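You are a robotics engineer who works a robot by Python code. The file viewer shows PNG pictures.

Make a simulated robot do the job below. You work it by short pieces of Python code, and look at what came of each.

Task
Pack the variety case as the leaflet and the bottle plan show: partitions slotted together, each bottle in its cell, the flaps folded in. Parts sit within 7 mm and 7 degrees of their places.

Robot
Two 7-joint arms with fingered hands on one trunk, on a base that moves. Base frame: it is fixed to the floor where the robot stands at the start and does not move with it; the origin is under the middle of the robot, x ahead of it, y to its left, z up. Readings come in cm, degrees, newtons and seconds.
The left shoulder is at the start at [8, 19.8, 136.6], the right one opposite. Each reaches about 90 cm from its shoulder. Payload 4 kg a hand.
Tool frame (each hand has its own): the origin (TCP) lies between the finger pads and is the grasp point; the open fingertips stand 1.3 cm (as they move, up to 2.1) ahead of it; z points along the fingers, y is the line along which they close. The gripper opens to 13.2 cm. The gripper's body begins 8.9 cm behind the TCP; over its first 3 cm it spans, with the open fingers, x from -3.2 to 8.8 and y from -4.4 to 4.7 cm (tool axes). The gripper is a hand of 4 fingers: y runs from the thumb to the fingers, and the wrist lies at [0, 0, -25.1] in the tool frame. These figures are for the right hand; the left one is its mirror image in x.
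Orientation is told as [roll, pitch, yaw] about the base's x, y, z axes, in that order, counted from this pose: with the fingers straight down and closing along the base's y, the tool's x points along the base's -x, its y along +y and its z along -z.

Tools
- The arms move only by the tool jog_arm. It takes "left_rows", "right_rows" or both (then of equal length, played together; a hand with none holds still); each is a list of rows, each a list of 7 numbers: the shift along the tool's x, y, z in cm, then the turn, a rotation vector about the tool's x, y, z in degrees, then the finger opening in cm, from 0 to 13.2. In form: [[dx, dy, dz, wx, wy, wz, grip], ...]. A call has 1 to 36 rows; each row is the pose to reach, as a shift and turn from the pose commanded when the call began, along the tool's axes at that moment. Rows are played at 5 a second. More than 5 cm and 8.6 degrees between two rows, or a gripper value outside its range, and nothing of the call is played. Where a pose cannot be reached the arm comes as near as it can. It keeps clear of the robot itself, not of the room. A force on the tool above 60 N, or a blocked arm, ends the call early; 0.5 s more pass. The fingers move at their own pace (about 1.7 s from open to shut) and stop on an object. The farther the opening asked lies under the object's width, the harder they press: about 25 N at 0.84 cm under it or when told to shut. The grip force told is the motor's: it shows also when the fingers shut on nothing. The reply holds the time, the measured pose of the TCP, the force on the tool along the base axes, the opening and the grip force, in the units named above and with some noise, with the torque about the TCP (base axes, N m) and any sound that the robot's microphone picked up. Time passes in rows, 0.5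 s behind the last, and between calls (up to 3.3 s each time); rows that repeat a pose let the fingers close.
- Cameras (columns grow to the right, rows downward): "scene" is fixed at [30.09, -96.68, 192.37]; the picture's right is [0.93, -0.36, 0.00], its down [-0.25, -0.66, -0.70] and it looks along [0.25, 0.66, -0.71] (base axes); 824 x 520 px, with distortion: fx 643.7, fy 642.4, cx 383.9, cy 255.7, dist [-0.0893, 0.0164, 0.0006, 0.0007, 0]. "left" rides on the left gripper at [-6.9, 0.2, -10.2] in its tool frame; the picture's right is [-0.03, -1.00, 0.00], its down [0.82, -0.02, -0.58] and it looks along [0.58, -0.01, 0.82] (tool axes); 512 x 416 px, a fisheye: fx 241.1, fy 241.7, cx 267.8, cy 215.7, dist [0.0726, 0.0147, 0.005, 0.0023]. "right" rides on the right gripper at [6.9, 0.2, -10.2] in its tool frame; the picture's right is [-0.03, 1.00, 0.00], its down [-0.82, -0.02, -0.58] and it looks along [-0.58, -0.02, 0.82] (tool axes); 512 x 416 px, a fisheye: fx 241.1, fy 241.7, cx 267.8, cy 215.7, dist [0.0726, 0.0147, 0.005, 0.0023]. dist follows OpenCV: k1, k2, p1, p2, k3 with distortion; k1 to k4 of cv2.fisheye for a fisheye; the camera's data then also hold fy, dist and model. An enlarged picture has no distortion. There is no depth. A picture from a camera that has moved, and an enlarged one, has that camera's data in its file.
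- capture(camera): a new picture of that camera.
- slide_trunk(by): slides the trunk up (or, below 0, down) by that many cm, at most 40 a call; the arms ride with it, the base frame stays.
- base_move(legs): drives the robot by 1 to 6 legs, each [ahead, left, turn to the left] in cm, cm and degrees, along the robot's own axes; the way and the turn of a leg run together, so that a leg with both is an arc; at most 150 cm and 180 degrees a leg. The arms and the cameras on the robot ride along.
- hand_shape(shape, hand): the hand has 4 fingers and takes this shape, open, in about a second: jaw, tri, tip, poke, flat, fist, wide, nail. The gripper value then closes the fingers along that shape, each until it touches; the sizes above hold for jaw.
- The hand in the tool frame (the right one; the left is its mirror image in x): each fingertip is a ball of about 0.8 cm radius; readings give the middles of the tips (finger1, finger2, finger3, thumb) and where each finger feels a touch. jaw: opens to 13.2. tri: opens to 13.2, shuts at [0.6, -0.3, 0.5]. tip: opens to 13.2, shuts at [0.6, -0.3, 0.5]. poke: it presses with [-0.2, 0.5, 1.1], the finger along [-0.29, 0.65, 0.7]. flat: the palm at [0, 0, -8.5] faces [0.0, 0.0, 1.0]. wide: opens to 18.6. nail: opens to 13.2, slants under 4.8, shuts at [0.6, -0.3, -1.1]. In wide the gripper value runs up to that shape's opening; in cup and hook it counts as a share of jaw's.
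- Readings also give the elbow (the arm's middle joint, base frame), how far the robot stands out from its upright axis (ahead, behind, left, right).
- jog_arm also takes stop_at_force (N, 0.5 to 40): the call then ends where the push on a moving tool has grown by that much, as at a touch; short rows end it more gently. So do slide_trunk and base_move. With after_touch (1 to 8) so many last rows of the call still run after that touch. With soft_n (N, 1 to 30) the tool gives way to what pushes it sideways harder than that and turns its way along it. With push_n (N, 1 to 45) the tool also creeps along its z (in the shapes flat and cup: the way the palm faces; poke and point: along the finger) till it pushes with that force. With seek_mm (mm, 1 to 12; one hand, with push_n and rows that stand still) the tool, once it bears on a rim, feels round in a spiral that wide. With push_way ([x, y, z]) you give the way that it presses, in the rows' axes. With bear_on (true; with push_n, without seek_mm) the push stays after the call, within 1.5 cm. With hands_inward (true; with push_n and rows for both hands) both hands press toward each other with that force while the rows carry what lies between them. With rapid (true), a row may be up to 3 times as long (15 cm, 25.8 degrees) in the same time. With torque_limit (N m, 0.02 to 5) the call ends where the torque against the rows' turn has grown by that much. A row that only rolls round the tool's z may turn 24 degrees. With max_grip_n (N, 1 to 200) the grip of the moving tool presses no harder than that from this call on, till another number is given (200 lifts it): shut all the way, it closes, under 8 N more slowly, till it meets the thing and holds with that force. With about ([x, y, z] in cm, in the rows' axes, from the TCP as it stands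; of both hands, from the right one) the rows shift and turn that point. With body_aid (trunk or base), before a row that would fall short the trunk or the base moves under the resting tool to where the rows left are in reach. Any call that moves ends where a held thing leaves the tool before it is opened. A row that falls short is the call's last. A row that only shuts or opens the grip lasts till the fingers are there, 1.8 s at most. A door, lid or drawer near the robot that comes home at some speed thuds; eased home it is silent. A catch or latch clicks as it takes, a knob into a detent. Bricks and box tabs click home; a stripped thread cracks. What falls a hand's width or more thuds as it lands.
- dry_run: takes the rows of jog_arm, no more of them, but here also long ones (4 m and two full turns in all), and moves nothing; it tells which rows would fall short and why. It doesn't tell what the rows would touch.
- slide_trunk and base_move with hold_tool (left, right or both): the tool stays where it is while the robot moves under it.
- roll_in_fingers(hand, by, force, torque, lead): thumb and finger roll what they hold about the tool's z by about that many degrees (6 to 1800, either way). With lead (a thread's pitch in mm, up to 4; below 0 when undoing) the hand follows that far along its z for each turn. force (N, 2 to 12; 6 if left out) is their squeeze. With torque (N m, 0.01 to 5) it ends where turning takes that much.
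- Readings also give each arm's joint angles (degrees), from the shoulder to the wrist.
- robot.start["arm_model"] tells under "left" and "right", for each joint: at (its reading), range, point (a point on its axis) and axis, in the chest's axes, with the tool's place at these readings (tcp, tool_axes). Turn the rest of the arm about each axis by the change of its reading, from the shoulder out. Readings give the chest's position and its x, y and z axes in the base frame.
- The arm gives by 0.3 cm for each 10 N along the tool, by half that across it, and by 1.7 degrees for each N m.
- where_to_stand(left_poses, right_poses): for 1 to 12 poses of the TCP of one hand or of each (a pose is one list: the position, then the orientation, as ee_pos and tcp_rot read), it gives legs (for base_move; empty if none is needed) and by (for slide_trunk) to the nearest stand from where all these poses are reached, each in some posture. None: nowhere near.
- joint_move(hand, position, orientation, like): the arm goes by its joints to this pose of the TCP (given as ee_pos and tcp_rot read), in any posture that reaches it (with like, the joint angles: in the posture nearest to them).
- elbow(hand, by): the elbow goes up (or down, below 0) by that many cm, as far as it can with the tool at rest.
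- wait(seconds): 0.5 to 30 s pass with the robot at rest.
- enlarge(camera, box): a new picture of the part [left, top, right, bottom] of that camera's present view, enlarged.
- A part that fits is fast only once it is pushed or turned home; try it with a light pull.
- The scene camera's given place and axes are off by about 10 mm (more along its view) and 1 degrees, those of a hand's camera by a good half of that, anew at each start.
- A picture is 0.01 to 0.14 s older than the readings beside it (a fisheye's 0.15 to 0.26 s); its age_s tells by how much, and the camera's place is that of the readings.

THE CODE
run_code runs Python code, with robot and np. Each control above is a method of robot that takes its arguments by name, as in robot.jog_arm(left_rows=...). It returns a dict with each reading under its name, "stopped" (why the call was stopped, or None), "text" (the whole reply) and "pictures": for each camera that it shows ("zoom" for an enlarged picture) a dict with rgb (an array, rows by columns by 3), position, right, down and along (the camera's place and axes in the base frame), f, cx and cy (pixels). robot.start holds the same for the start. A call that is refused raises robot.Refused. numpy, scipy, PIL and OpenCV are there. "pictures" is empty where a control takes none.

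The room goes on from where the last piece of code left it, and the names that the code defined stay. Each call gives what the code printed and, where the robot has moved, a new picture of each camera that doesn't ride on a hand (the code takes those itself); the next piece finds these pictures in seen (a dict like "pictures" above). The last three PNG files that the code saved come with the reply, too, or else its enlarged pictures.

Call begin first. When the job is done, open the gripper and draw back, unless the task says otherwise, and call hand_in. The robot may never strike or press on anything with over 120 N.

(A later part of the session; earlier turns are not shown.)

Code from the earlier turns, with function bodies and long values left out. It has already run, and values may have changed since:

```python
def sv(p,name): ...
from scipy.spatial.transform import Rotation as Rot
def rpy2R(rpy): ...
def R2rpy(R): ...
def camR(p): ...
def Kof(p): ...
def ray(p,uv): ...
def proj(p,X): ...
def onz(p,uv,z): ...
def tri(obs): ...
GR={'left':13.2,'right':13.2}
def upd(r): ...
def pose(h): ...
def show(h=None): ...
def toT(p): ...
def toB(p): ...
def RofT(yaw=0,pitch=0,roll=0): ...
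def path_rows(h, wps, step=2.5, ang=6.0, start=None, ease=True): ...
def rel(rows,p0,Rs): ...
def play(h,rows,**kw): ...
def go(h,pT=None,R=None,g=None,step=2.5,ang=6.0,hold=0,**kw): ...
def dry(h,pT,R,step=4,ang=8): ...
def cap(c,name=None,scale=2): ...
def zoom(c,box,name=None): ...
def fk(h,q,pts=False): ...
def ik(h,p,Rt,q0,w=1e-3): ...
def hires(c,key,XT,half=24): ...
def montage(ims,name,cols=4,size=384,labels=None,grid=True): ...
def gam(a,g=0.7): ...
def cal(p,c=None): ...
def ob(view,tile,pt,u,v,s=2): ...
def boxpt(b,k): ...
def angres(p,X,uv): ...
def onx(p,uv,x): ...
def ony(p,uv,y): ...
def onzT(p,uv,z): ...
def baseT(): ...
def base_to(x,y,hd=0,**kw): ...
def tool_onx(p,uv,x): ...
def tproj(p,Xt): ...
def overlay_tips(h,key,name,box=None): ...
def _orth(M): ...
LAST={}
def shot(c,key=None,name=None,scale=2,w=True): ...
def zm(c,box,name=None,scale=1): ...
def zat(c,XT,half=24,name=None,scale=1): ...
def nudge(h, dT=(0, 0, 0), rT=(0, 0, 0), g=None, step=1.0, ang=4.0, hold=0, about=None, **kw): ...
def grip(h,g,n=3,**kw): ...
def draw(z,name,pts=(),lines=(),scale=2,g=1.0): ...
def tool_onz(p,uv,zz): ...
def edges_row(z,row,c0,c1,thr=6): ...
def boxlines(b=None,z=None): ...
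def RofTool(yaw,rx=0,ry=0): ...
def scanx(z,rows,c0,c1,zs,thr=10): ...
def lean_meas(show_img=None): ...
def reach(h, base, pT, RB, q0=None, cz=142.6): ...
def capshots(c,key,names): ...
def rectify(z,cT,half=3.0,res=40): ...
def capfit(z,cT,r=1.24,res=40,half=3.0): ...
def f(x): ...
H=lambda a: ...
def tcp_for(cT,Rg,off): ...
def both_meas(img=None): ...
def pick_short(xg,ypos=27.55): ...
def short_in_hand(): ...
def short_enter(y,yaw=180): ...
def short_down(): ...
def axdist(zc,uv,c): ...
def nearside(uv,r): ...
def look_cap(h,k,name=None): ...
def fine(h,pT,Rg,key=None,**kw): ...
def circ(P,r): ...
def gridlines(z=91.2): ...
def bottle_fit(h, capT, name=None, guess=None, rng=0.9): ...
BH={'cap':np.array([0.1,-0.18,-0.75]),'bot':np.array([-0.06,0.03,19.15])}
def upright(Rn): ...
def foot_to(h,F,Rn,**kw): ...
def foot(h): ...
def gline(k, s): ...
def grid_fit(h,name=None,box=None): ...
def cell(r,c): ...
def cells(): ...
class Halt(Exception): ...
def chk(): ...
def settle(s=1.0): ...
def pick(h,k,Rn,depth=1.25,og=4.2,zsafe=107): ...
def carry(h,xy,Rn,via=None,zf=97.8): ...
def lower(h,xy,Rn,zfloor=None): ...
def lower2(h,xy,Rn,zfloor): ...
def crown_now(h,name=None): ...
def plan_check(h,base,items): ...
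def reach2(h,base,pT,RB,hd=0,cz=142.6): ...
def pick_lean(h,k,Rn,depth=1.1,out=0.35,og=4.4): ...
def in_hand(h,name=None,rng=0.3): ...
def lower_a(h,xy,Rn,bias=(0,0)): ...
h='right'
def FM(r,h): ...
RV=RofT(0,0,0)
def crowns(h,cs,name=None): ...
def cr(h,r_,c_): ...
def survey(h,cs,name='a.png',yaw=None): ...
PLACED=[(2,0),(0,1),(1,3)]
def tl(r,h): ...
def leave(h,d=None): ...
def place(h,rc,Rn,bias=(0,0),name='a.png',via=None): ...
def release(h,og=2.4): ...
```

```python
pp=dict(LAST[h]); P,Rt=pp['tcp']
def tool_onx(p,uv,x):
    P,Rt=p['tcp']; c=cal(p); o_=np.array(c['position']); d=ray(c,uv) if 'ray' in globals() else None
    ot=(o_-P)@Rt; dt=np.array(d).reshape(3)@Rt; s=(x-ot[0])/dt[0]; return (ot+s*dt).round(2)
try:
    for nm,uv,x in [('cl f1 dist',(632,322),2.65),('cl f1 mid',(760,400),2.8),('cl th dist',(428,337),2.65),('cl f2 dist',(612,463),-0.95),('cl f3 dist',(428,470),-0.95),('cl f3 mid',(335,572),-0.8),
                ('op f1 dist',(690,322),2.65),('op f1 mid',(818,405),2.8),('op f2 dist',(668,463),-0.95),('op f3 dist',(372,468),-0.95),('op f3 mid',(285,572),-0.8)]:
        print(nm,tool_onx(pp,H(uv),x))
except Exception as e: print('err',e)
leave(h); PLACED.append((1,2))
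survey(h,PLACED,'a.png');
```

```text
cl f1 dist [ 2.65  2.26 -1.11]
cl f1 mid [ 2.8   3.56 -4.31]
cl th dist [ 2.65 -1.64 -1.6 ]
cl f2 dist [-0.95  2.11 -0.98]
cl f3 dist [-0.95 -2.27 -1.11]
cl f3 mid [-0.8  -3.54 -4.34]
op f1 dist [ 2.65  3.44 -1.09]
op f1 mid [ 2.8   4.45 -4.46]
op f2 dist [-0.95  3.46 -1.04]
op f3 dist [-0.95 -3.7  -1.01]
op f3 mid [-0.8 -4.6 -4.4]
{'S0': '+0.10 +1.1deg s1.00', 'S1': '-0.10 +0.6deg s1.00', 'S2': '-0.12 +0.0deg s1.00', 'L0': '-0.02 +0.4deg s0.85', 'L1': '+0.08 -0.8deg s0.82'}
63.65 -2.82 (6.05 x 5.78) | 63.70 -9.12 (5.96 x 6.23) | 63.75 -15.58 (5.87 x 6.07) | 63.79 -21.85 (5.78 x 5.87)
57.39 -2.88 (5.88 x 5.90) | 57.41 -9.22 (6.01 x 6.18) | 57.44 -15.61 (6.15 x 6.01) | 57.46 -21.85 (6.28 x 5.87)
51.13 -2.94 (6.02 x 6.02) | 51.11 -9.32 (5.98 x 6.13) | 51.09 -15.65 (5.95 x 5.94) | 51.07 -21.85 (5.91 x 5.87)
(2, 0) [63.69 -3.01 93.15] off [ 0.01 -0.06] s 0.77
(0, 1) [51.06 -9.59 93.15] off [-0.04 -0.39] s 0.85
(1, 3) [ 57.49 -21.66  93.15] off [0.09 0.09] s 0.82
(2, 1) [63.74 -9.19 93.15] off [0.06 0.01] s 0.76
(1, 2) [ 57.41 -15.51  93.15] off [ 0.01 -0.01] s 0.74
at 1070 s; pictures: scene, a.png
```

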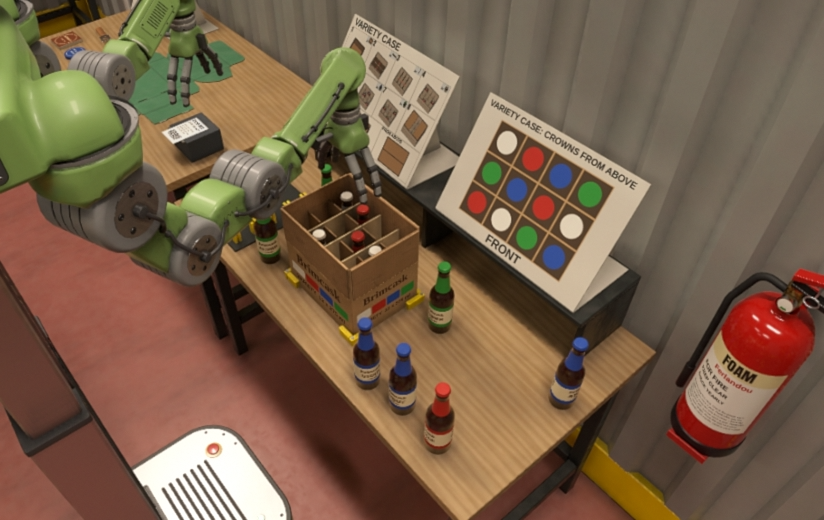

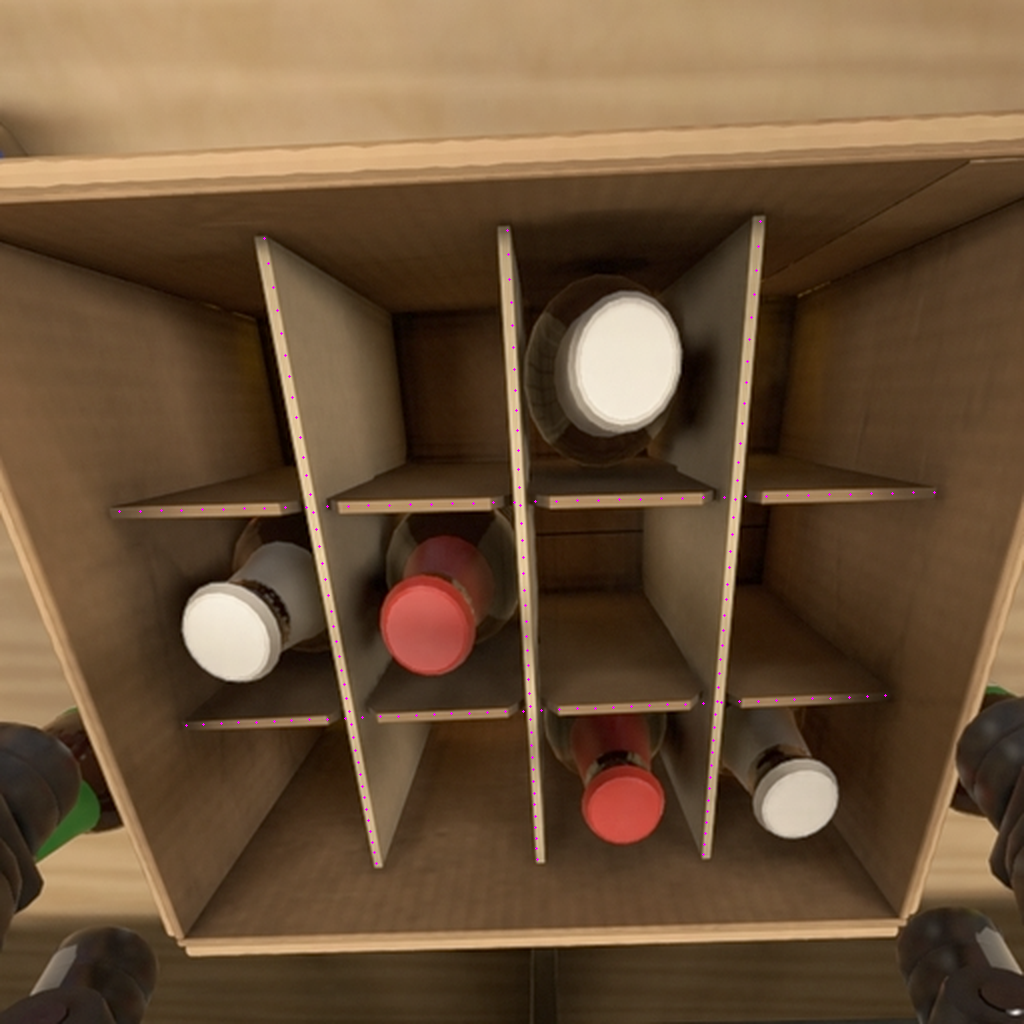

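```python
Rl=RofT(0,0,21)
go(h,[55,-25,110],RV,g=4.4,step=2.0); chk()
base_to(-6.6,-25.8); chk(); settle(1.5); show(h)
go(h,[45,-59,108],Rl,step=2.0,ang=4); chk()
pick_lean(h,'R1',Rl,depth=1.3,out=0.12)
r=nudge(h,(0,0,1.5),step=0.25,hold=4); print('weight',*tl(r,h)); chk()
in_hand(h,'a.png',rng=0.45); print(foot(h))
```

```text
base (array([ -6.86, -26.25]), np.float64(-0.016117870033788506))
right T [ 49.43 -36.86 110.04] rpyT [0.1 0.1 0.4] F [ 0.6 -0.5  0.2] M [-0.01  0.01 -0.03] w 4.57 gf 0.1 q [-10.2, 7.0, 72.1, 33.3, 120.8, 146.9, 40.7] stop None
R1 cap [ 44.8  -57.07  92.63] score 0.66 tcp [ 44.79 -58.87 100.66] [20.95  0.03 -0.01]
crown in tool [-0.04  0.4  -0.76]
1.0 (np.float32(0.5976372), array([0.01, 0.01, 0.  ]))
21.0 [[1.82, 0.7, 0.34], [-1.84, 0.25, 0.17], [-1.76, -0.81, 0.19], [1.97, -0.38, 0.38]] [None, [-1.54, 0.22, 0.22], [-1.48, -0.48, 0.87], None] [0.58, -0.17, -0.12]
shut (np.float32(0.5354605), array([-0.09,  0.19,  0.  ]))
weight y [0.7, 0.2, -0.71, -0.23] x [1.82, -1.79, -1.74, 1.97] touch [] F [-0.0, -0.3, -4.4] gf 25.0
in hand: crown [ 0.04  0.49 -0.72] s 0.55 foot [ 0.01 -6.34 17.97] s 0.77 lean [-0.02  0.33]
(array([ 44.7 , -56.64,  74.26]), array([ 44.72, -56.96,  94.16]))
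at 1097 s; pictures: scene, c.png, a.png
```

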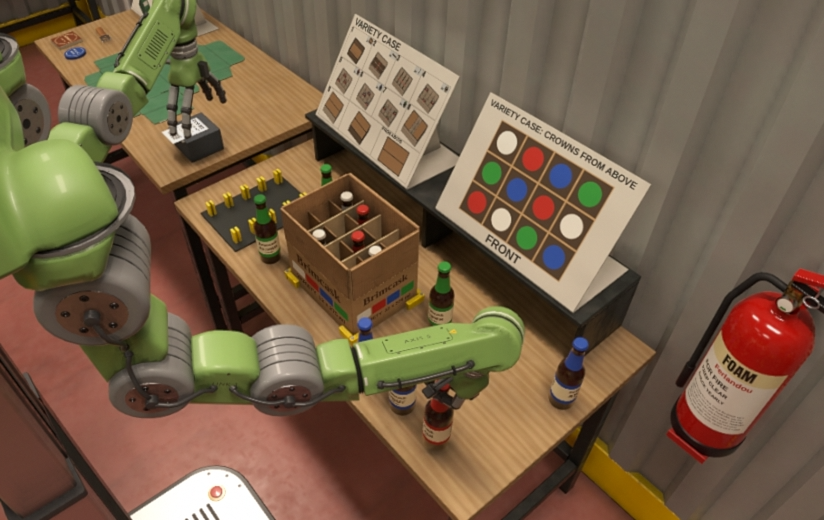

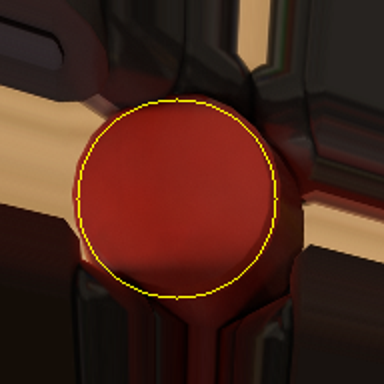

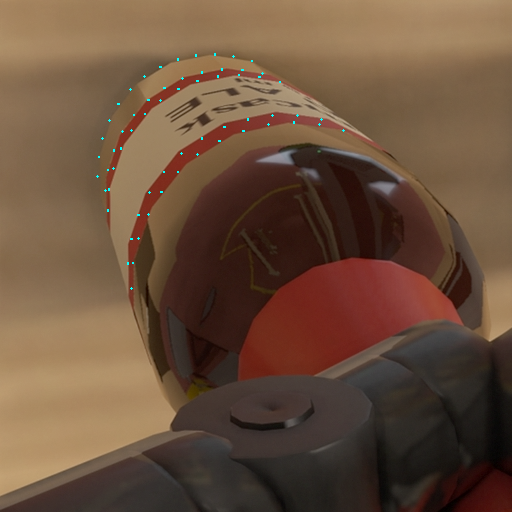

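```python
P,Rt=pose(h); F=toT(P+Rt@BH['bot'])
go(h,toT(P)+[0,0,98.3-F[2]],None,step=1.2); chk(); settle(0.6)
base_to(-3.5,7); chk(); settle(1.5); show(h)
xy,sz=cell(0,0); print(xy,sz)
carry(h,xy,Rl); show(h)
in_hand(h,None,rng=0.25)
lower_a(h,xy,Rl,bias=(0.3,-0.3))
in_hand(h,'a.png',rng=0.15); print(foot(h))
foot_to(h,np.r_[xy,91.9],Rl,step=0.1,stop_at_force=3); chk()
nudge(h,(0,0,-3),step=0.15,stop_at_force=3); chk()
nudge(h,(0,0,-10),step=0.4,stop_at_force=3.5); chk(); show(h)
p=shot(h,'x','b.png'); print(foot(h))
```

```text
base (array([-3.65,  6.33]), np.float64(-0.00882678250012603))
right T [ 47.64 -24.46 117.34] rpyT [21.   0.1 -0. ] F [ 0.2  1.1 -5.1] M [0.01 0.01 0.02] w 0.0 gf 25.3 q [25.4, 7.7, 93.6, 9.5, 126.4, 165.0, -1.5] stop None
[51.13 -2.94] [6.02 6.02]
right T [ 51.38  -3.66 116.8 ] rpyT [21.   0.1 -0. ] F [ 0.3 -0.4 -5.6] M [-0.04  0.01 -0.01] w 0.0 gf 24.7 q [-0.3, 4.4, 82.0, 32.0, 135.4, 157.3, 33.2] stop None
in hand: crown [ 0.11  0.45 -0.74] s 0.49 foot [-0.1  -6.26 18.  ] s 0.76 lean [0.18 0.45]
at mouth (array([51.13, -2.96, 92.06]), array([ 51.13,  -2.94, 111.97]))
in hand: crown [ 0.09  0.44 -0.74] s 0.50 foot [-0.13 -6.12 18.05] s 0.72 lean [0.03 0.14]
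(array([51.16, -2.81, 92.07]), array([ 51.14,  -2.95, 111.97]))
right T [51.21 -3.17 98.02] rpyT [19.2  0.5  0.1] F [-0.  -0.4 -4.9] M [-0.02  0.05  0.  ] w 0.0 gf 25.1 q [-1.8, 2.2, 52.4, 46.3, 156.1, 124.4, 51.9] stop None
(array([51.17, -3.01, 79.01]), array([51.12, -3.  , 98.91]))
at 1133 s; pictures: scene, a.png, b.png
```

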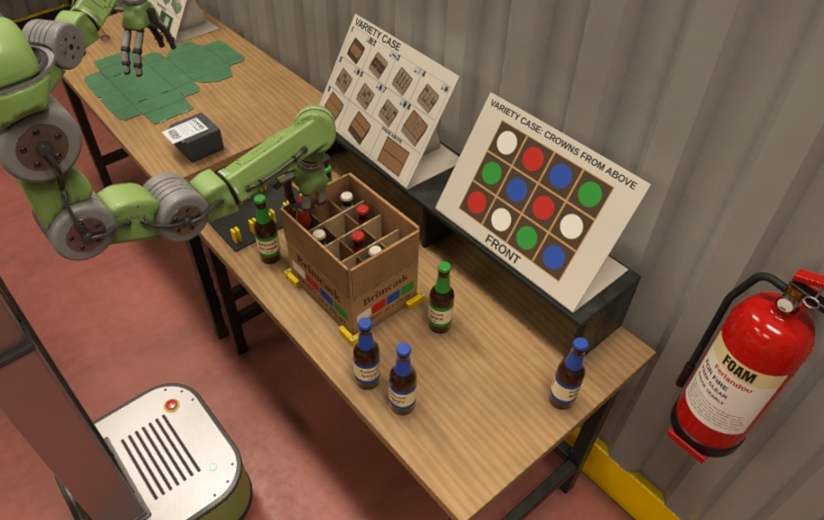

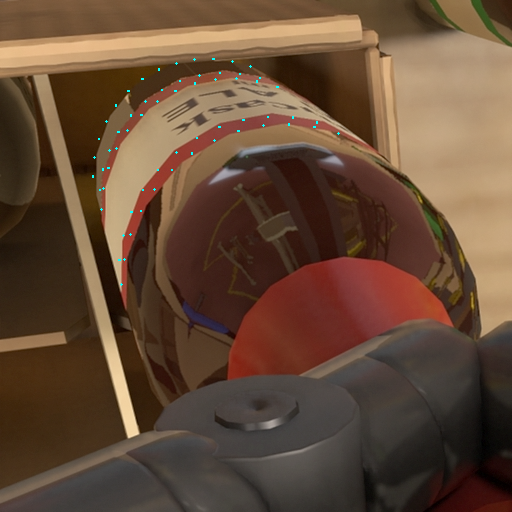

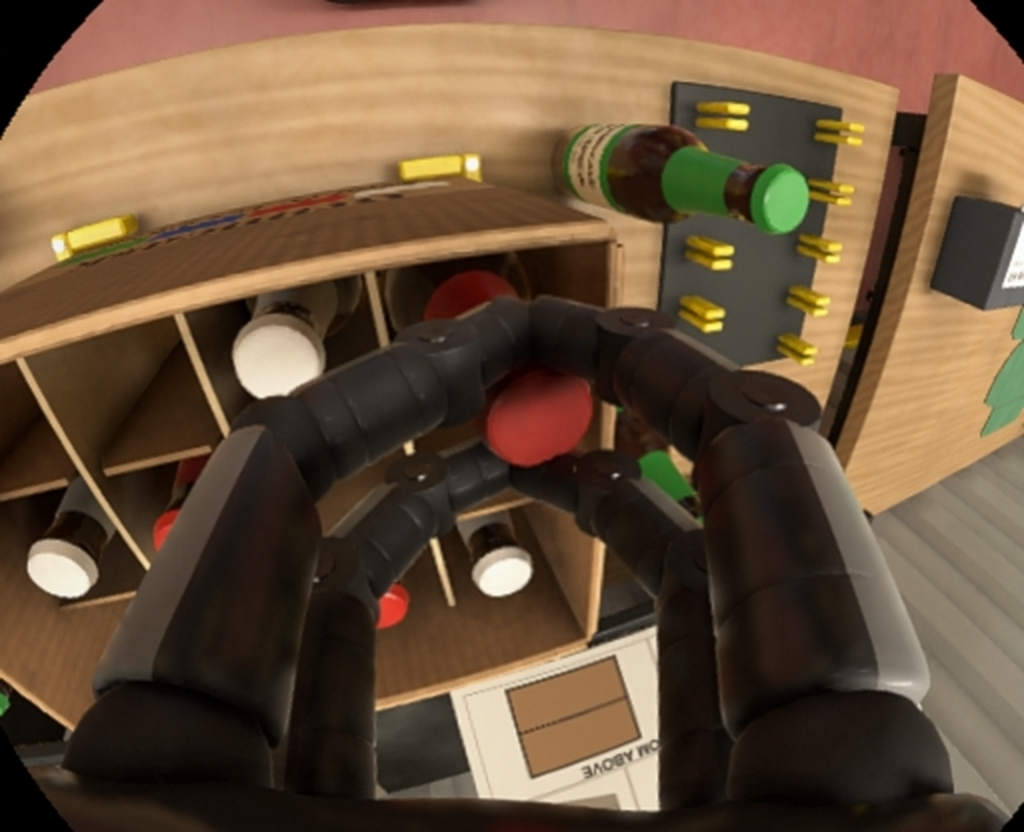

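```python
def Mpt(h):
    P,Rt=LAST[h]['tcp']; return toT(P+Rt@np.array([0,0,0.45]))
nudge(h,(0.05,-0.03,0),(0.7,0,0),about=Mpt(h),step=0.2,ang=0.3)
shot(h); print(Mpt(h),foot(h))
r=nudge(h,(0,0,-4.6),step=0.2,stop_at_force=2.5); show(h); chk()
r=settle(0.6); print(tl(r,h)); shot(h); print(Mpt(h),foot(h))
r=nudge(h,(0,0,-1.6),step=0.08,stop_at_force=2.5); show(h)
r=settle(0.8); print(tl(r,h),FM(r,h)[1]); p=shot(h,'x','b.png'); print(Mpt(h),foot(h))
```

```text
[51.18 -3.   97.57] (array([51.1 , -2.79, 78.94]), array([51.1 , -2.99, 98.84]))
right T [51.17 -3.23 93.33] rpyT [19.8  0.7  0.1] F [-0.7 -0.1 -4. ] M [-0.01  0.    0.  ] w 0.0 gf 24.8 q [-1.3, 4.4, 45.0, 45.1, 161.5, 115.6, 54.5] stop None
('y', [0.7, 0.2, -0.71, -0.23], 'x', [1.82, -1.84, -1.74, 1.97], 'touch', [], 'F', [0.1, -0.2, -4.3], 'gf', 25.4)
[51.19 -3.05 92.98] (array([51.08, -2.83, 74.35]), array([51.11, -3.04, 94.25]))
STOPPED: stopped in row 16 (right hand): the force on the tool changed by as much as was asked; the commanded pose now lies on the row's line, as far along as the tool got
right T [51.33 -3.3  92.4 ] rpyT [19.8  0.7  0.1] F [ 1.5  0.6 -4.3] M [-0.   -0.01 -0.01] w 0.0 gf 24.4 q [-1.3, 5.1, 43.4, 44.7, 162.4, 113.8, 55.0] stop stopped in row 16 (right hand): the force on the tool changed by as much as was asked; the commanded pose now lies on the row's line, as far along as the tool got
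('y', [0.7, 0.2, -0.71, -0.23], 'x', [1.82, -1.84, -1.74, 1.97], 'touch', [], 'F', [-0.0, 0.1, -4.5], 'gf', 24.9) [-0.07 -0.01 -0.03]
[51.19 -3.11 92.04] (array([51.1 , -2.91, 73.41]), array([51.11, -3.11, 93.31]))
at 1145 s; pictures: scene, b.png
```

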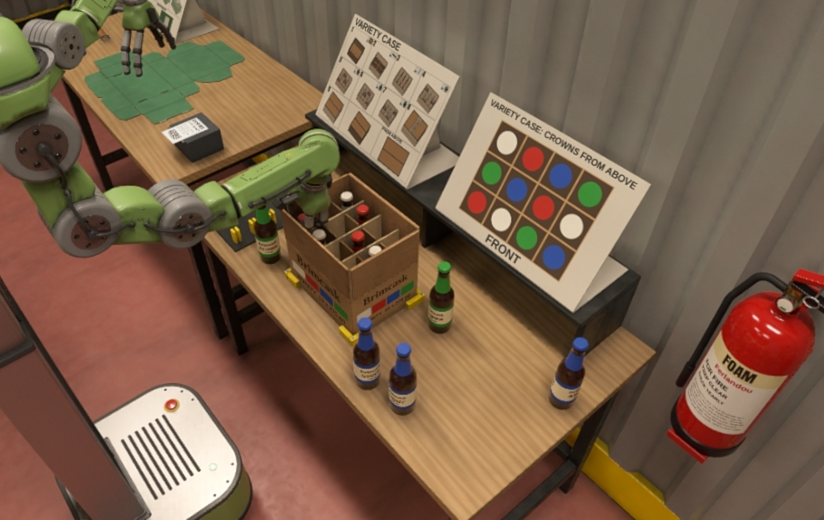

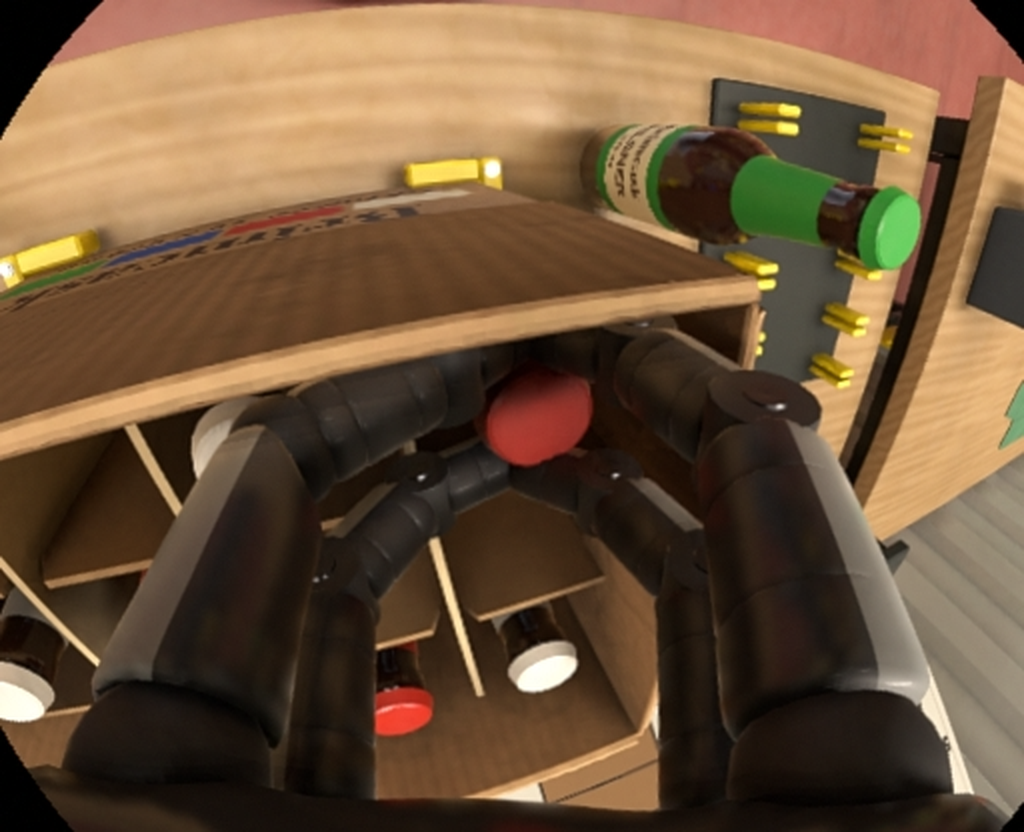

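```python
for i in range(6):
    r=nudge(h,(0,0,-0.06),step=0.1,hold=4); F_=FM(r,h); shot(h,w=False); print(F_,Mpt(h))
    if F_[0][2]>-2.0: break
```

```text
(array([-0.03, -0.01, -4.62]), array([-0.04,  0.03,  0.  ]), None) [51.19 -3.07 92.03]
(array([ 0.16, -0.2 , -4.61]), array([-0.01,  0.03,  0.  ]), None) [51.17 -3.07 92.03]
(array([ 0.25, -0.05, -4.35]), array([-0.05, -0.  ,  0.  ]), None) [51.16 -3.   91.94]
(array([-0.14, -0.04, -4.54]), array([-0.01, -0.01,  0.01]), None) [51.17 -3.06 91.95]
(array([-0.44,  0.26, -2.12]), array([-0.04,  0.  ,  0.02]), [None, None, [-1.87, -2.81, -0.08], None]) [51.19 -3.03 91.91]
(array([ 0.05,  0.44, -1.55]), array([-0.03,  0.  , -0.01]), [None, None, [-1.92, -2.88, -0.18], None]) [51.17 -3.04 91.91]
at 1152 s; pictures: scene
```

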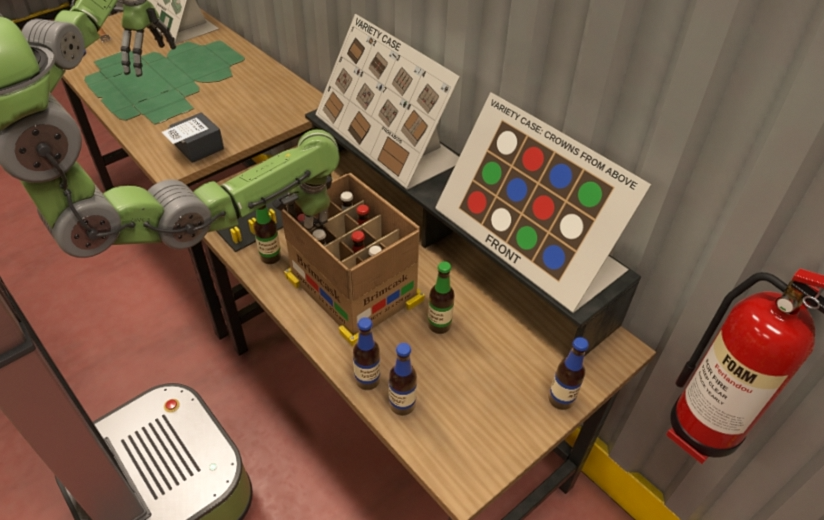

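```python
def step_open(h,g_,dy,dz,dth,uy=np.array([0,1.,0]),axis=np.array([1.,0,0])):
    d=uy*dy+np.array([0,0,dz]); n=max(np.linalg.norm(d)/3,0.02)
    P,Rs=pose(h); piv=toB(Mpt(h))-P; rv=toB(np.radians(axis*dth)); g0=GR[h]; rows=[]
    for i in range(1,5):
        s=i/4; dd=toB(d)*s+piv-Rot.from_rotvec(rv*s).apply(piv)
        rows.append(list(map(float,np.r_[Rs.T@dd,np.degrees(Rs.T@rv*s),g_ if i>=2 else g0]))) 
    rows+=[rows[-1]]*3
    r=upd(robot.jog_arm(**{h+'_rows':rows},max_grip_n=2)); GR[h]=g_
    Xc,sc,dd=crown_now(h); print(g_,*tl(r,h),'M',Mpt(h).round(2),'crown',Xc[:2].round(2),'%.2f'%sc); return r
r=nudge(h,(0,0,0.06),step=0.1,hold=2,max_grip_n=8)
r=grip(h,0.0,n=3,max_grip_n=2); print(*tl(r,h))
step_open(h,0.5,0.0,0.12,0)
step_open(h,1.1,-0.06,0.3,3)
p=shot(h,'x','b.png')
```

```text
y [0.86, 0.41, -0.91, -0.39] x [1.78, -1.77, -1.83, 1.98] touch [[1.5, 0.6, 0.6], [-1.4, 0.4, 0.2], None, None] F [-0.5, -0.2, -0.0] gf 1.9
0.5 y [1.08, 1.07, -0.94, -0.97] x [1.75, -1.81, -1.78, 1.76] touch [[1.3, 1.1, 0.4], [-1.2, 1.0, 0.6], [-1.9, -2.8, -0.0], None] F [0.8, -2.3, 0.9] gf 0.1 M [51.28 -3.14 92.12] crown [51.08 -2.44] 0.39
1.1 y [1.27, 1.5, -1.38, -1.38] x [1.79, -1.74, -1.8, 1.83] touch [[1.4, 1.5, 0.6], [-1.3, 1.6, 0.4], [-1.9, -3.1, -0.1], None] F [0.1, -0.9, -1.1] gf 0.1 M [51.26 -3.05 92.26] crown [51.23 -1.89] 0.37
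at 1160 s; pictures: scene, b.png
```

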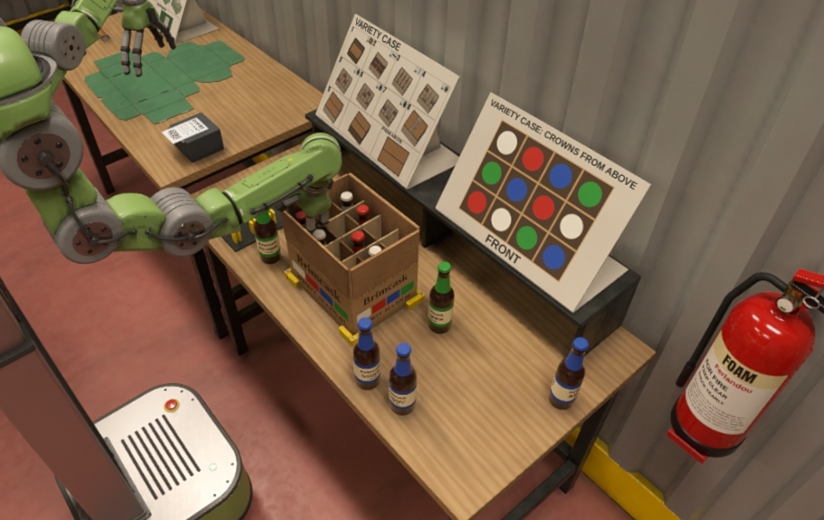

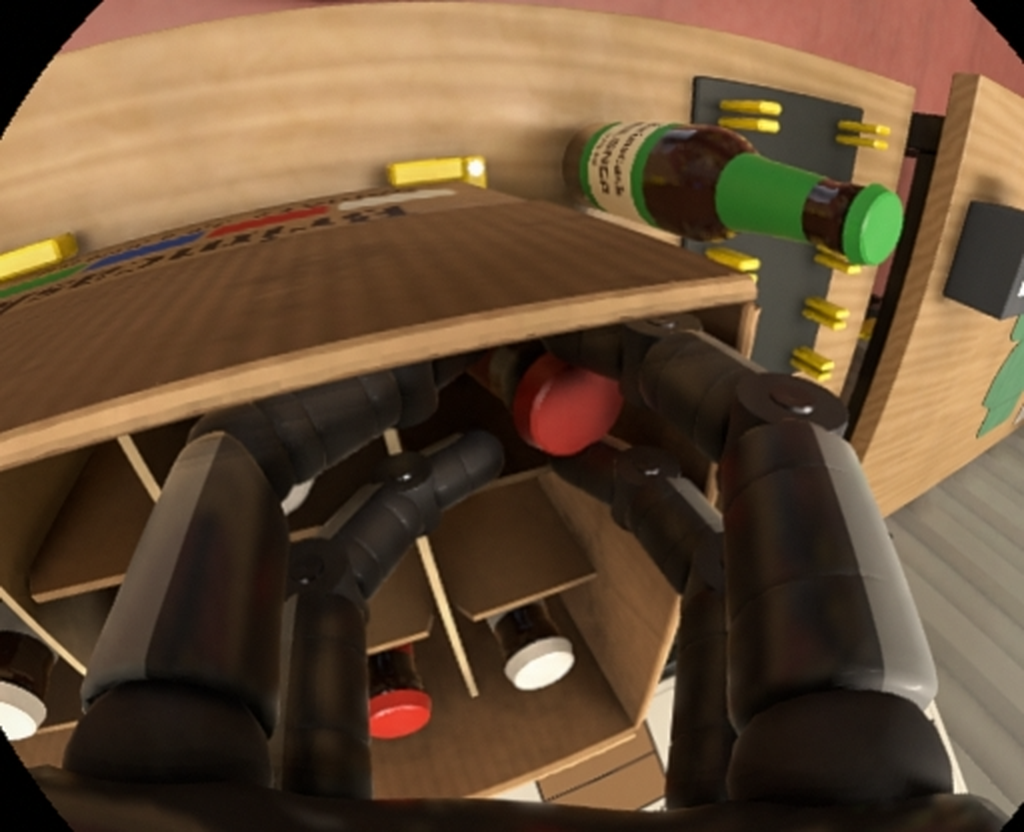

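```python
def outer_tip(h):
    p=LAST[h]; P,Rt=p['tcp']; t=p['tips']; return toT(P+Rt@((t[0]+t[1])/2))
print(outer_tip(h))
for dy,dth in [(-0.15,-2.5),(-0.5,-4),(-0.5,-4)]:
    r=nudge(h,(-0.03,dy,0.02),(dth,0,0),about=outer_tip(h),step=0.15,ang=1.0,hold=3)
    Xc,sc,dd=crown_now(h); print(*tl(r,h),'tip',outer_tip(h).round(2),'crown',Xc[:2].round(2),'%.2f'%sc)
p=shot(h,'x','b.png'); show(h)
```

```text
[51.29 -1.82 92.7 ]
y [1.37, 1.35, -1.31, -1.38] x [1.8, -1.78, -1.76, 1.83] touch [[1.3, 1.5, 0.6], [-1.3, 1.6, 0.4], [-2.0, -3.0, -0.1], None] F [0.3, 1.3, 0.9] gf 0.0 tip [51.27 -1.82 92.55] crown [51.03 -2.13] 0.35
y [1.31, 1.35, -1.43, -1.38] x [1.78, -1.78, -1.82, 1.83] touch [[1.4, 1.5, 0.5], [-1.3, 1.6, 0.4], [-1.9, -2.6, 0.4], None] F [-0.2, 3.0, 0.6] gf 0.0 tip [51.16 -2.44 92.61] crown [50.85 -2.72] 0.36
y [1.31, 1.2, -1.43, -1.38] x [1.78, -1.8, -1.82, 1.83] touch [[1.3, 1.5, 0.4], [-1.3, 1.4, 0.5], [-1.8, -2.2, 0.8], None] F [0.4, 2.2, -0.5] gf 0.1 tip [51.21 -2.83 92.58] crown [50.89 -3.13] 0.35
right T [51.21 -4.3  92.72] rpyT [12.3  0.6  0.2] F [ 0.2  1.7 -0.3] M [-0.09 -0.05  0.06] w 1.19 gf 0.0 q [-3.8, 4.5, 45.1, 47.7, 151.8, 119.4, 54.7] stop None
at 1167 s; pictures: scene, b.png
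```

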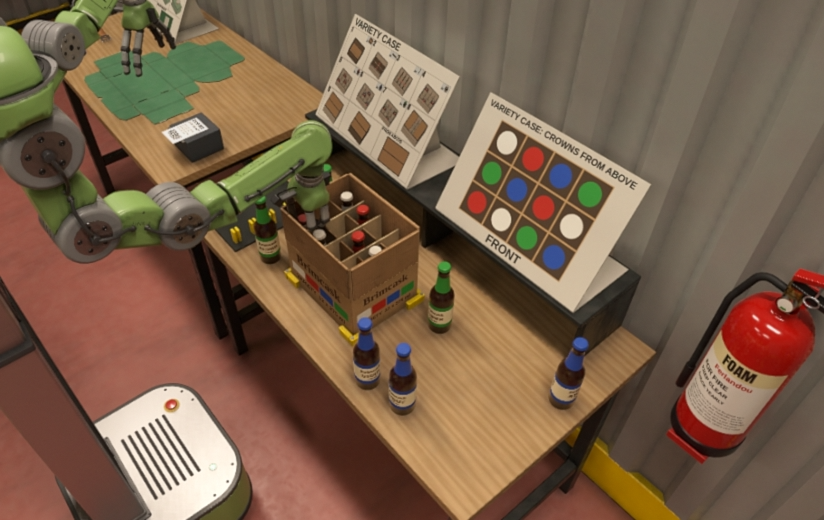

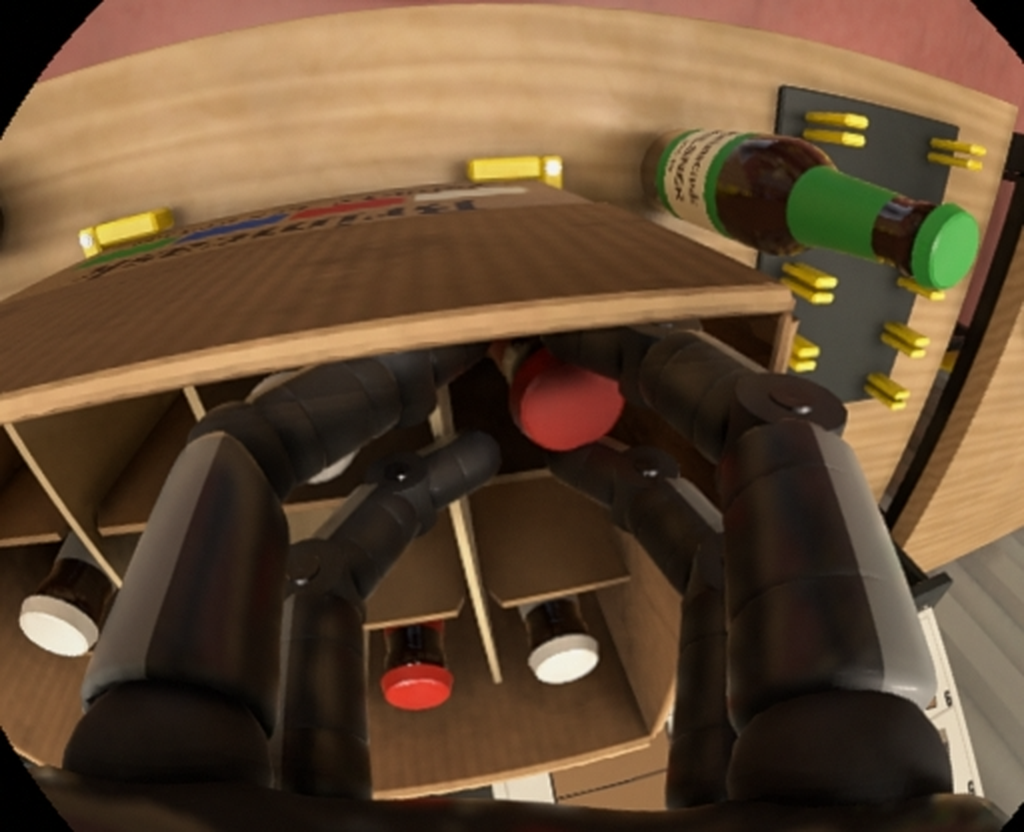

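```python
for dz in [0.2,0.2,0.2,0.2]:
    r=nudge(h,(0,0,dz),step=0.07,hold=3)
    Xc,sc,dd=crown_now(h); print(*tl(r,h),'tip',outer_tip(h).round(2),'crown',Xc[:2].round(2),'%.2f'%sc)
    if FM(r,h)[0][2]<-4.0: break
p=shot(h,'x','b.png'); show(h)
```

```text
y [1.38, 1.34, -1.53, -1.38] x [1.75, -1.78, -1.85, 1.83] touch [[1.3, 1.5, 0.4], [-1.3, 1.5, 0.4], [-1.9, -2.0, 1.0], None] F [-0.1, 1.2, -3.4] gf 0.1 tip [51.18 -3.07 92.72] crown [50.88 -3.28] 0.34
y [1.43, 1.28, -1.35, -1.38] x [1.77, -1.77, -1.78, 1.83] touch [[1.3, 1.5, 0.5], [-1.2, 1.5, 0.4], None, None] F [-0.2, 0.2, -4.9] gf 0.0 tip [51.14 -3.01 92.74] crown [50.82 -3.26] 0.35
right T [51.16 -4.38 92.97] rpyT [12.3  0.7  0.1] F [ 0.1 -0.3 -4.6] M [-0.03 -0.01  0.04] w 1.18 gf 0.1 q [-3.7, 4.3, 45.6, 47.9, 151.5, 120.2, 54.3] stop None
at 1172 s; pictures: scene, b.png
```

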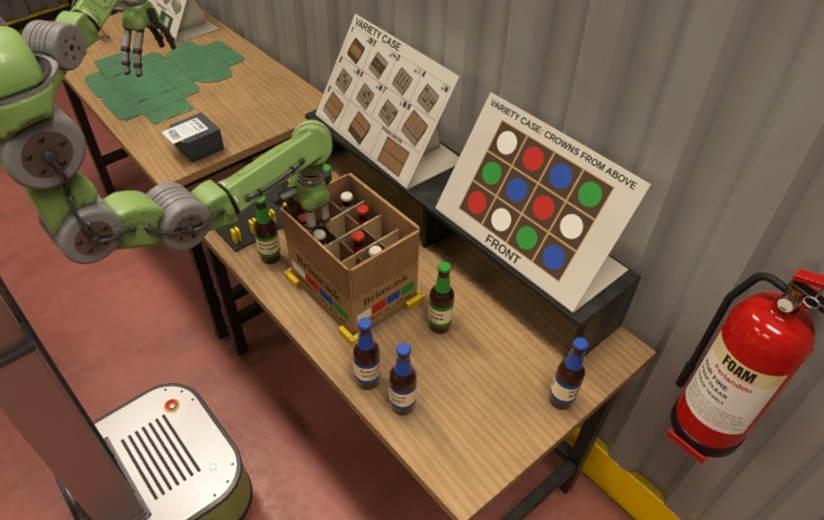

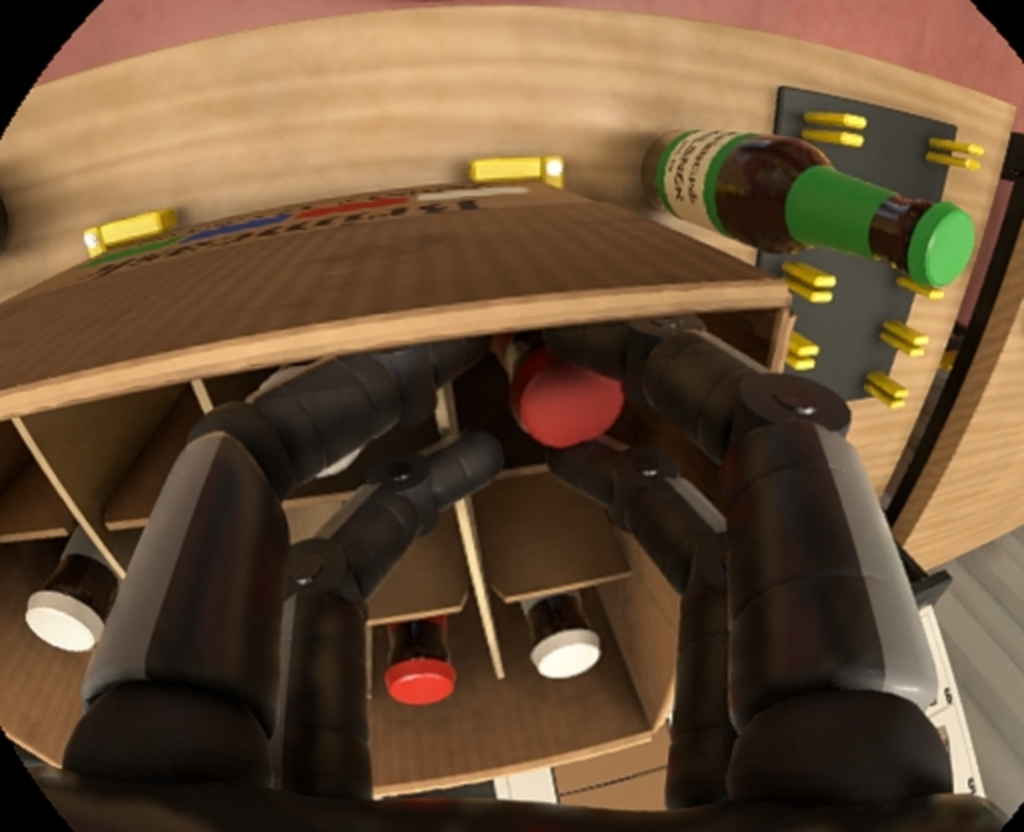

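```python
def rock(h,amp,axis=np.array([1.,0,0]),n=2,dz=0.0):
    P,Rs=pose(h); piv=toB(outer_tip(h))-P; rows=[]; seq=([0.5,1,0.5,0]*n)
    for i,s in enumerate(seq):
        rv=toB(np.radians(axis*amp*s)); dd=piv-Rot.from_rotvec(rv).apply(piv)+np.array([0,0,dz*(i+1)/len(seq)])
        rows.append(list(map(float,np.r_[Rs.T@dd,np.degrees(Rs.T@rv),GR[h]])))
    rows+=[rows[-1]]*3
    r=upd(robot.jog_arm(**{h+'_rows':rows}))
    Xc,sc,dd=crown_now(h); print(*tl(r,h),'tip',outer_tip(h).round(2),'crown',Xc[:2].round(2),'%.2f'%sc); return r
r=settle(3); print(*tl(r,h))
for i in range(3):
    r=rock(h,-6,dz=0.05)
    if not r.get(h+'_touch'): break
p=shot(h,'x','b.png'); show(h)
```

```text
y [1.3, 1.3, -1.35, -1.38] x [1.72, -1.78, -1.78, 1.83] touch [[1.3, 1.6, 0.4], [-1.4, 1.5, 0.4], None, None] F [-0.1, 0.1, -4.4] gf 0.0
y [1.3, 1.3, -1.35, -1.38] x [1.72, -1.78, -1.78, 1.83] touch [[1.3, 1.4, 0.4], [-1.3, 1.4, 0.4], None, None] F [0.0, -0.0, -4.4] gf 0.1 tip [51.28 -3.01 93.  ] crown [50.82 -3.31] 0.34
y [1.3, 1.32, -1.35, -1.38] x [1.72, -1.71, -1.78, 1.83] touch [[1.3, 1.5, 0.4], [-1.2, 1.4, 0.4], None, None] F [0.1, 0.1, -4.4] gf 0.2 tip [51.23 -3.03 93.06] crown [50.86 -3.39] 0.31
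y [1.3, 1.32, -1.35, -1.38] x [1.72, -1.71, -1.78, 1.83] touch [[1.3, 1.4, 0.5], [-1.2, 1.4, 0.5], None, None] F [0.2, 0.0, -3.6] gf 0.1 tip [51.07 -2.95 93.07] crown [53.39 -4.34] 0.30
right T [51.07 -4.37 93.29] rpyT [12.3  0.7  0.1] F [ 0.1  0.4 -2.8] M [-0.04  0.04 -0.01] w 1.11 gf 0.0 q [-3.7, 4.6, 44.8, 48.9, 151.0, 121.1, 53.9] stop None
at 1184 s; pictures: scene, b.png
```

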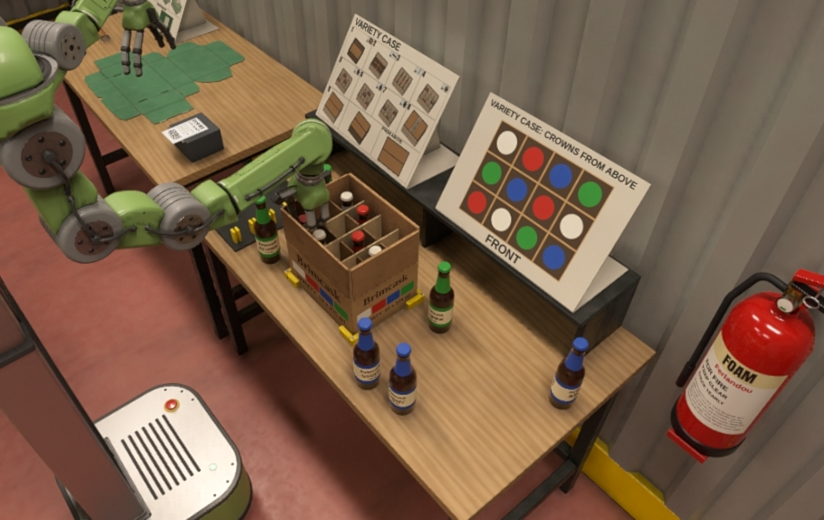

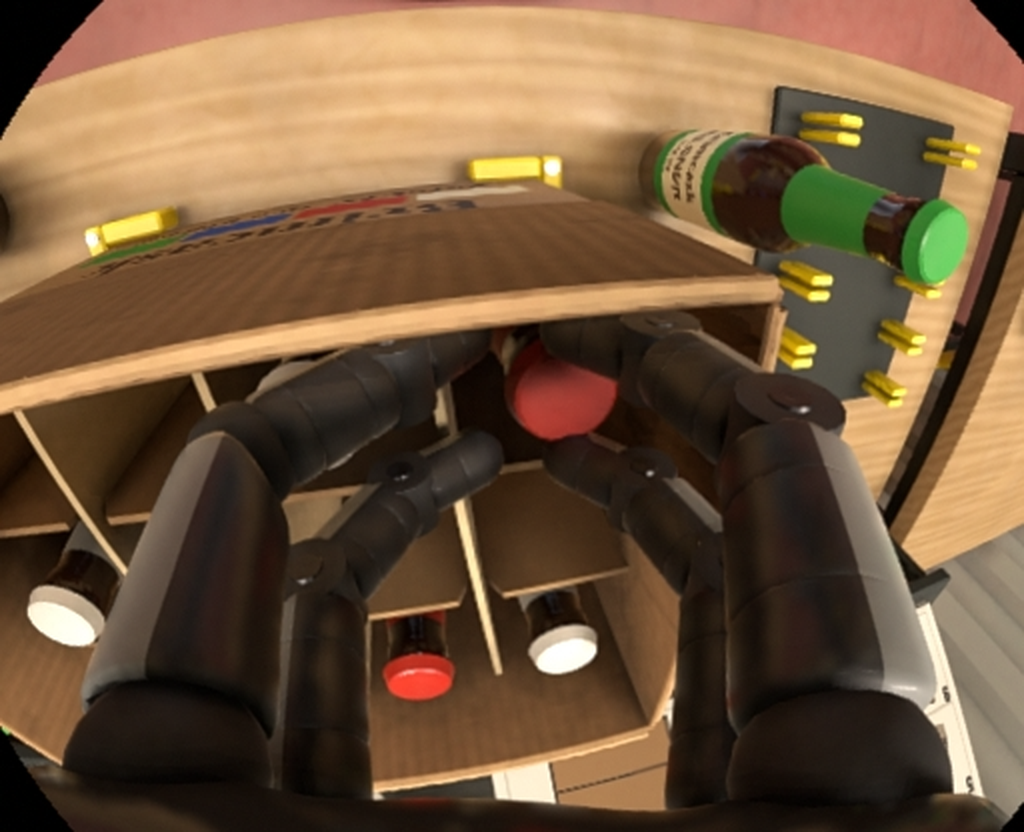

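```python
for i in range(6):
    r=rock(h,-6,dz=0.12)
    if not r.get(h+'_touch'): break
p=shot(h,'x','b.png'); show(h)
```

```text
y [1.3, 1.32, -1.35, -1.38] x [1.72, -1.71, -1.78, 1.83] touch [[1.3, 1.2, 0.8], [-1.2, 1.3, 0.8], None, None] F [-0.0, 0.5, 1.5] gf 0.0 tip [51.12 -2.99 93.47] crown [53.23 -4.43] 0.33
y [1.44, 1.32, -1.35, -1.38] x [1.8, -1.71, -1.78, 1.83] touch [[1.3, 1.3, 0.9], [-1.2, 1.4, 0.9], None, None] F [-0.2, 1.0, 1.8] gf 0.1 tip [51.09 -2.94 93.43] crown [53.22 -4.41] 0.32
y [1.33, 1.38, -1.35, -1.38] x [1.82, -1.87, -1.78, 1.83] touch [] F [0.2, 0.1, 0.4] gf 0.0 tip [51.2  -2.96 93.69] crown [53.19 -4.4 ] 0.33
right T [51.19 -4.41 93.85] rpyT [12.3  0.7  0.1] F [ 1.2 -0.4  1. ] M [-0.03 -0.01 -0.02] w 1.2 gf 0.2 q [-3.8, 4.9, 44.6, 49.9, 149.9, 122.9, 53.2] stop None
at 1194 s; pictures: scene, b.png
```

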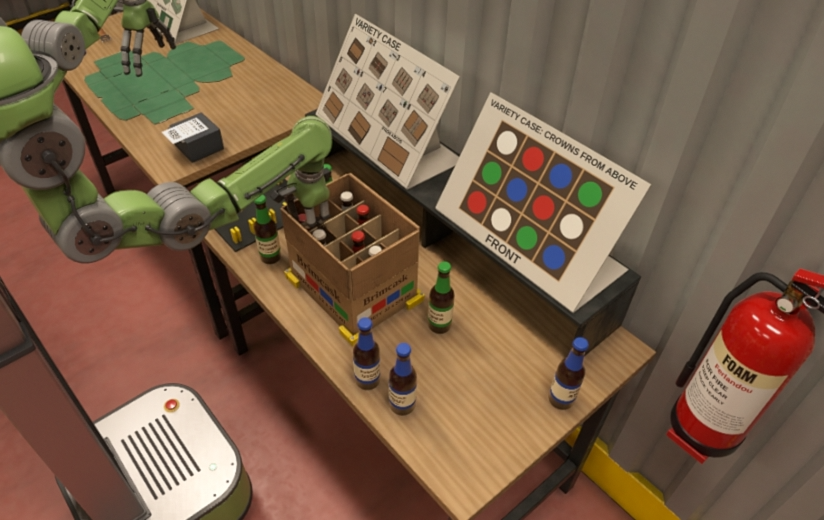

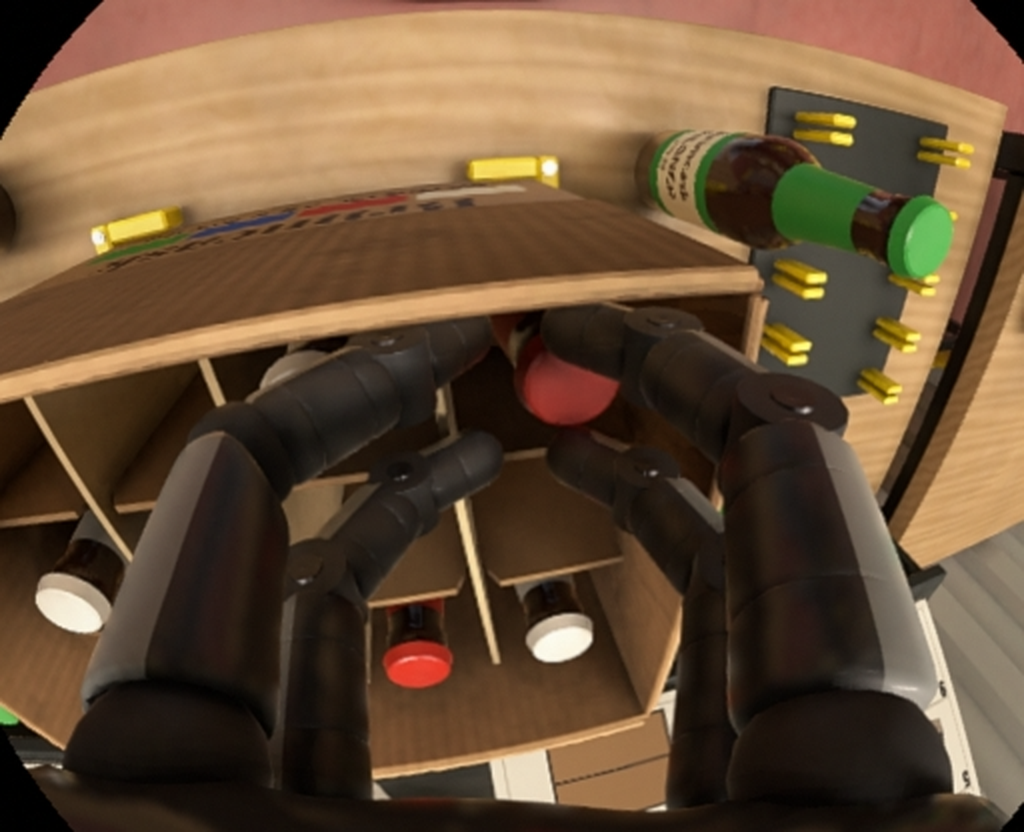

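```python
nudge(h,(0,-0.1,3),step=0.25,stop_at_force=3); chk(); nudge(h,(0,-0.5,9),step=1.0)
PLACED.append((0,0)); survey(h,PLACED,'a.png'); show(h)
```

```text
{'S0': '-0.10 +1.4deg s1.00', 'S1': '-0.12 +0.6deg s1.00', 'S2': '-0.17 +0.5deg s1.00', 'L0': '-0.10 +0.6deg s0.87', 'L1': '+0.00 -0.7deg s0.80'}
63.63 -2.90 (6.11 x 5.94) | 63.67 -9.22 (6.03 x 6.09) | 63.70 -15.59 (5.95 x 6.05) | 63.74 -21.85 (5.87 x 5.87)
57.34 -2.98 (5.86 x 6.10) | 57.35 -9.33 (6.01 x 6.00) | 57.35 -15.65 (6.15 x 6.03) | 57.36 -21.87 (6.30 x 5.82)
51.11 -3.06 (5.99 x 6.26) | 51.08 -9.45 (5.92 x 5.92) | 51.05 -15.71 (5.86 x 6.01) | 51.02 -21.90 (5.79 x 5.76)
(2, 0) [63.64 -3.01 93.15] off [-0.04 -0.06] s 0.79
(0, 1) [51.01 -9.64 93.15] off [-0.09 -0.44] s 0.85
(1, 3) [ 57.41 -21.71  93.15] off [0.01 0.04] s 0.81
(2, 1) [63.69 -9.21 93.15] off [ 0.01 -0.01] s 0.77
(1, 2) [ 57.36 -15.54  93.15] off [-0.04 -0.04] s 0.75
(0, 0) [51.11 -2.84 93.15] off [0.01 0.11] s 0.68
right T [ 58.02 -12.43 107.09] rpyT [0.2 0.3 0.2] F [-0.1 -0.9 -0.7] M [0.03 0.02 0.01] w 13.19 gf 0.0 q [-0.4, 22.4, 52.8, 33.3, 127.0, 139.1, 37.0] stop None
at 1203 s; pictures: scene, a.png
```

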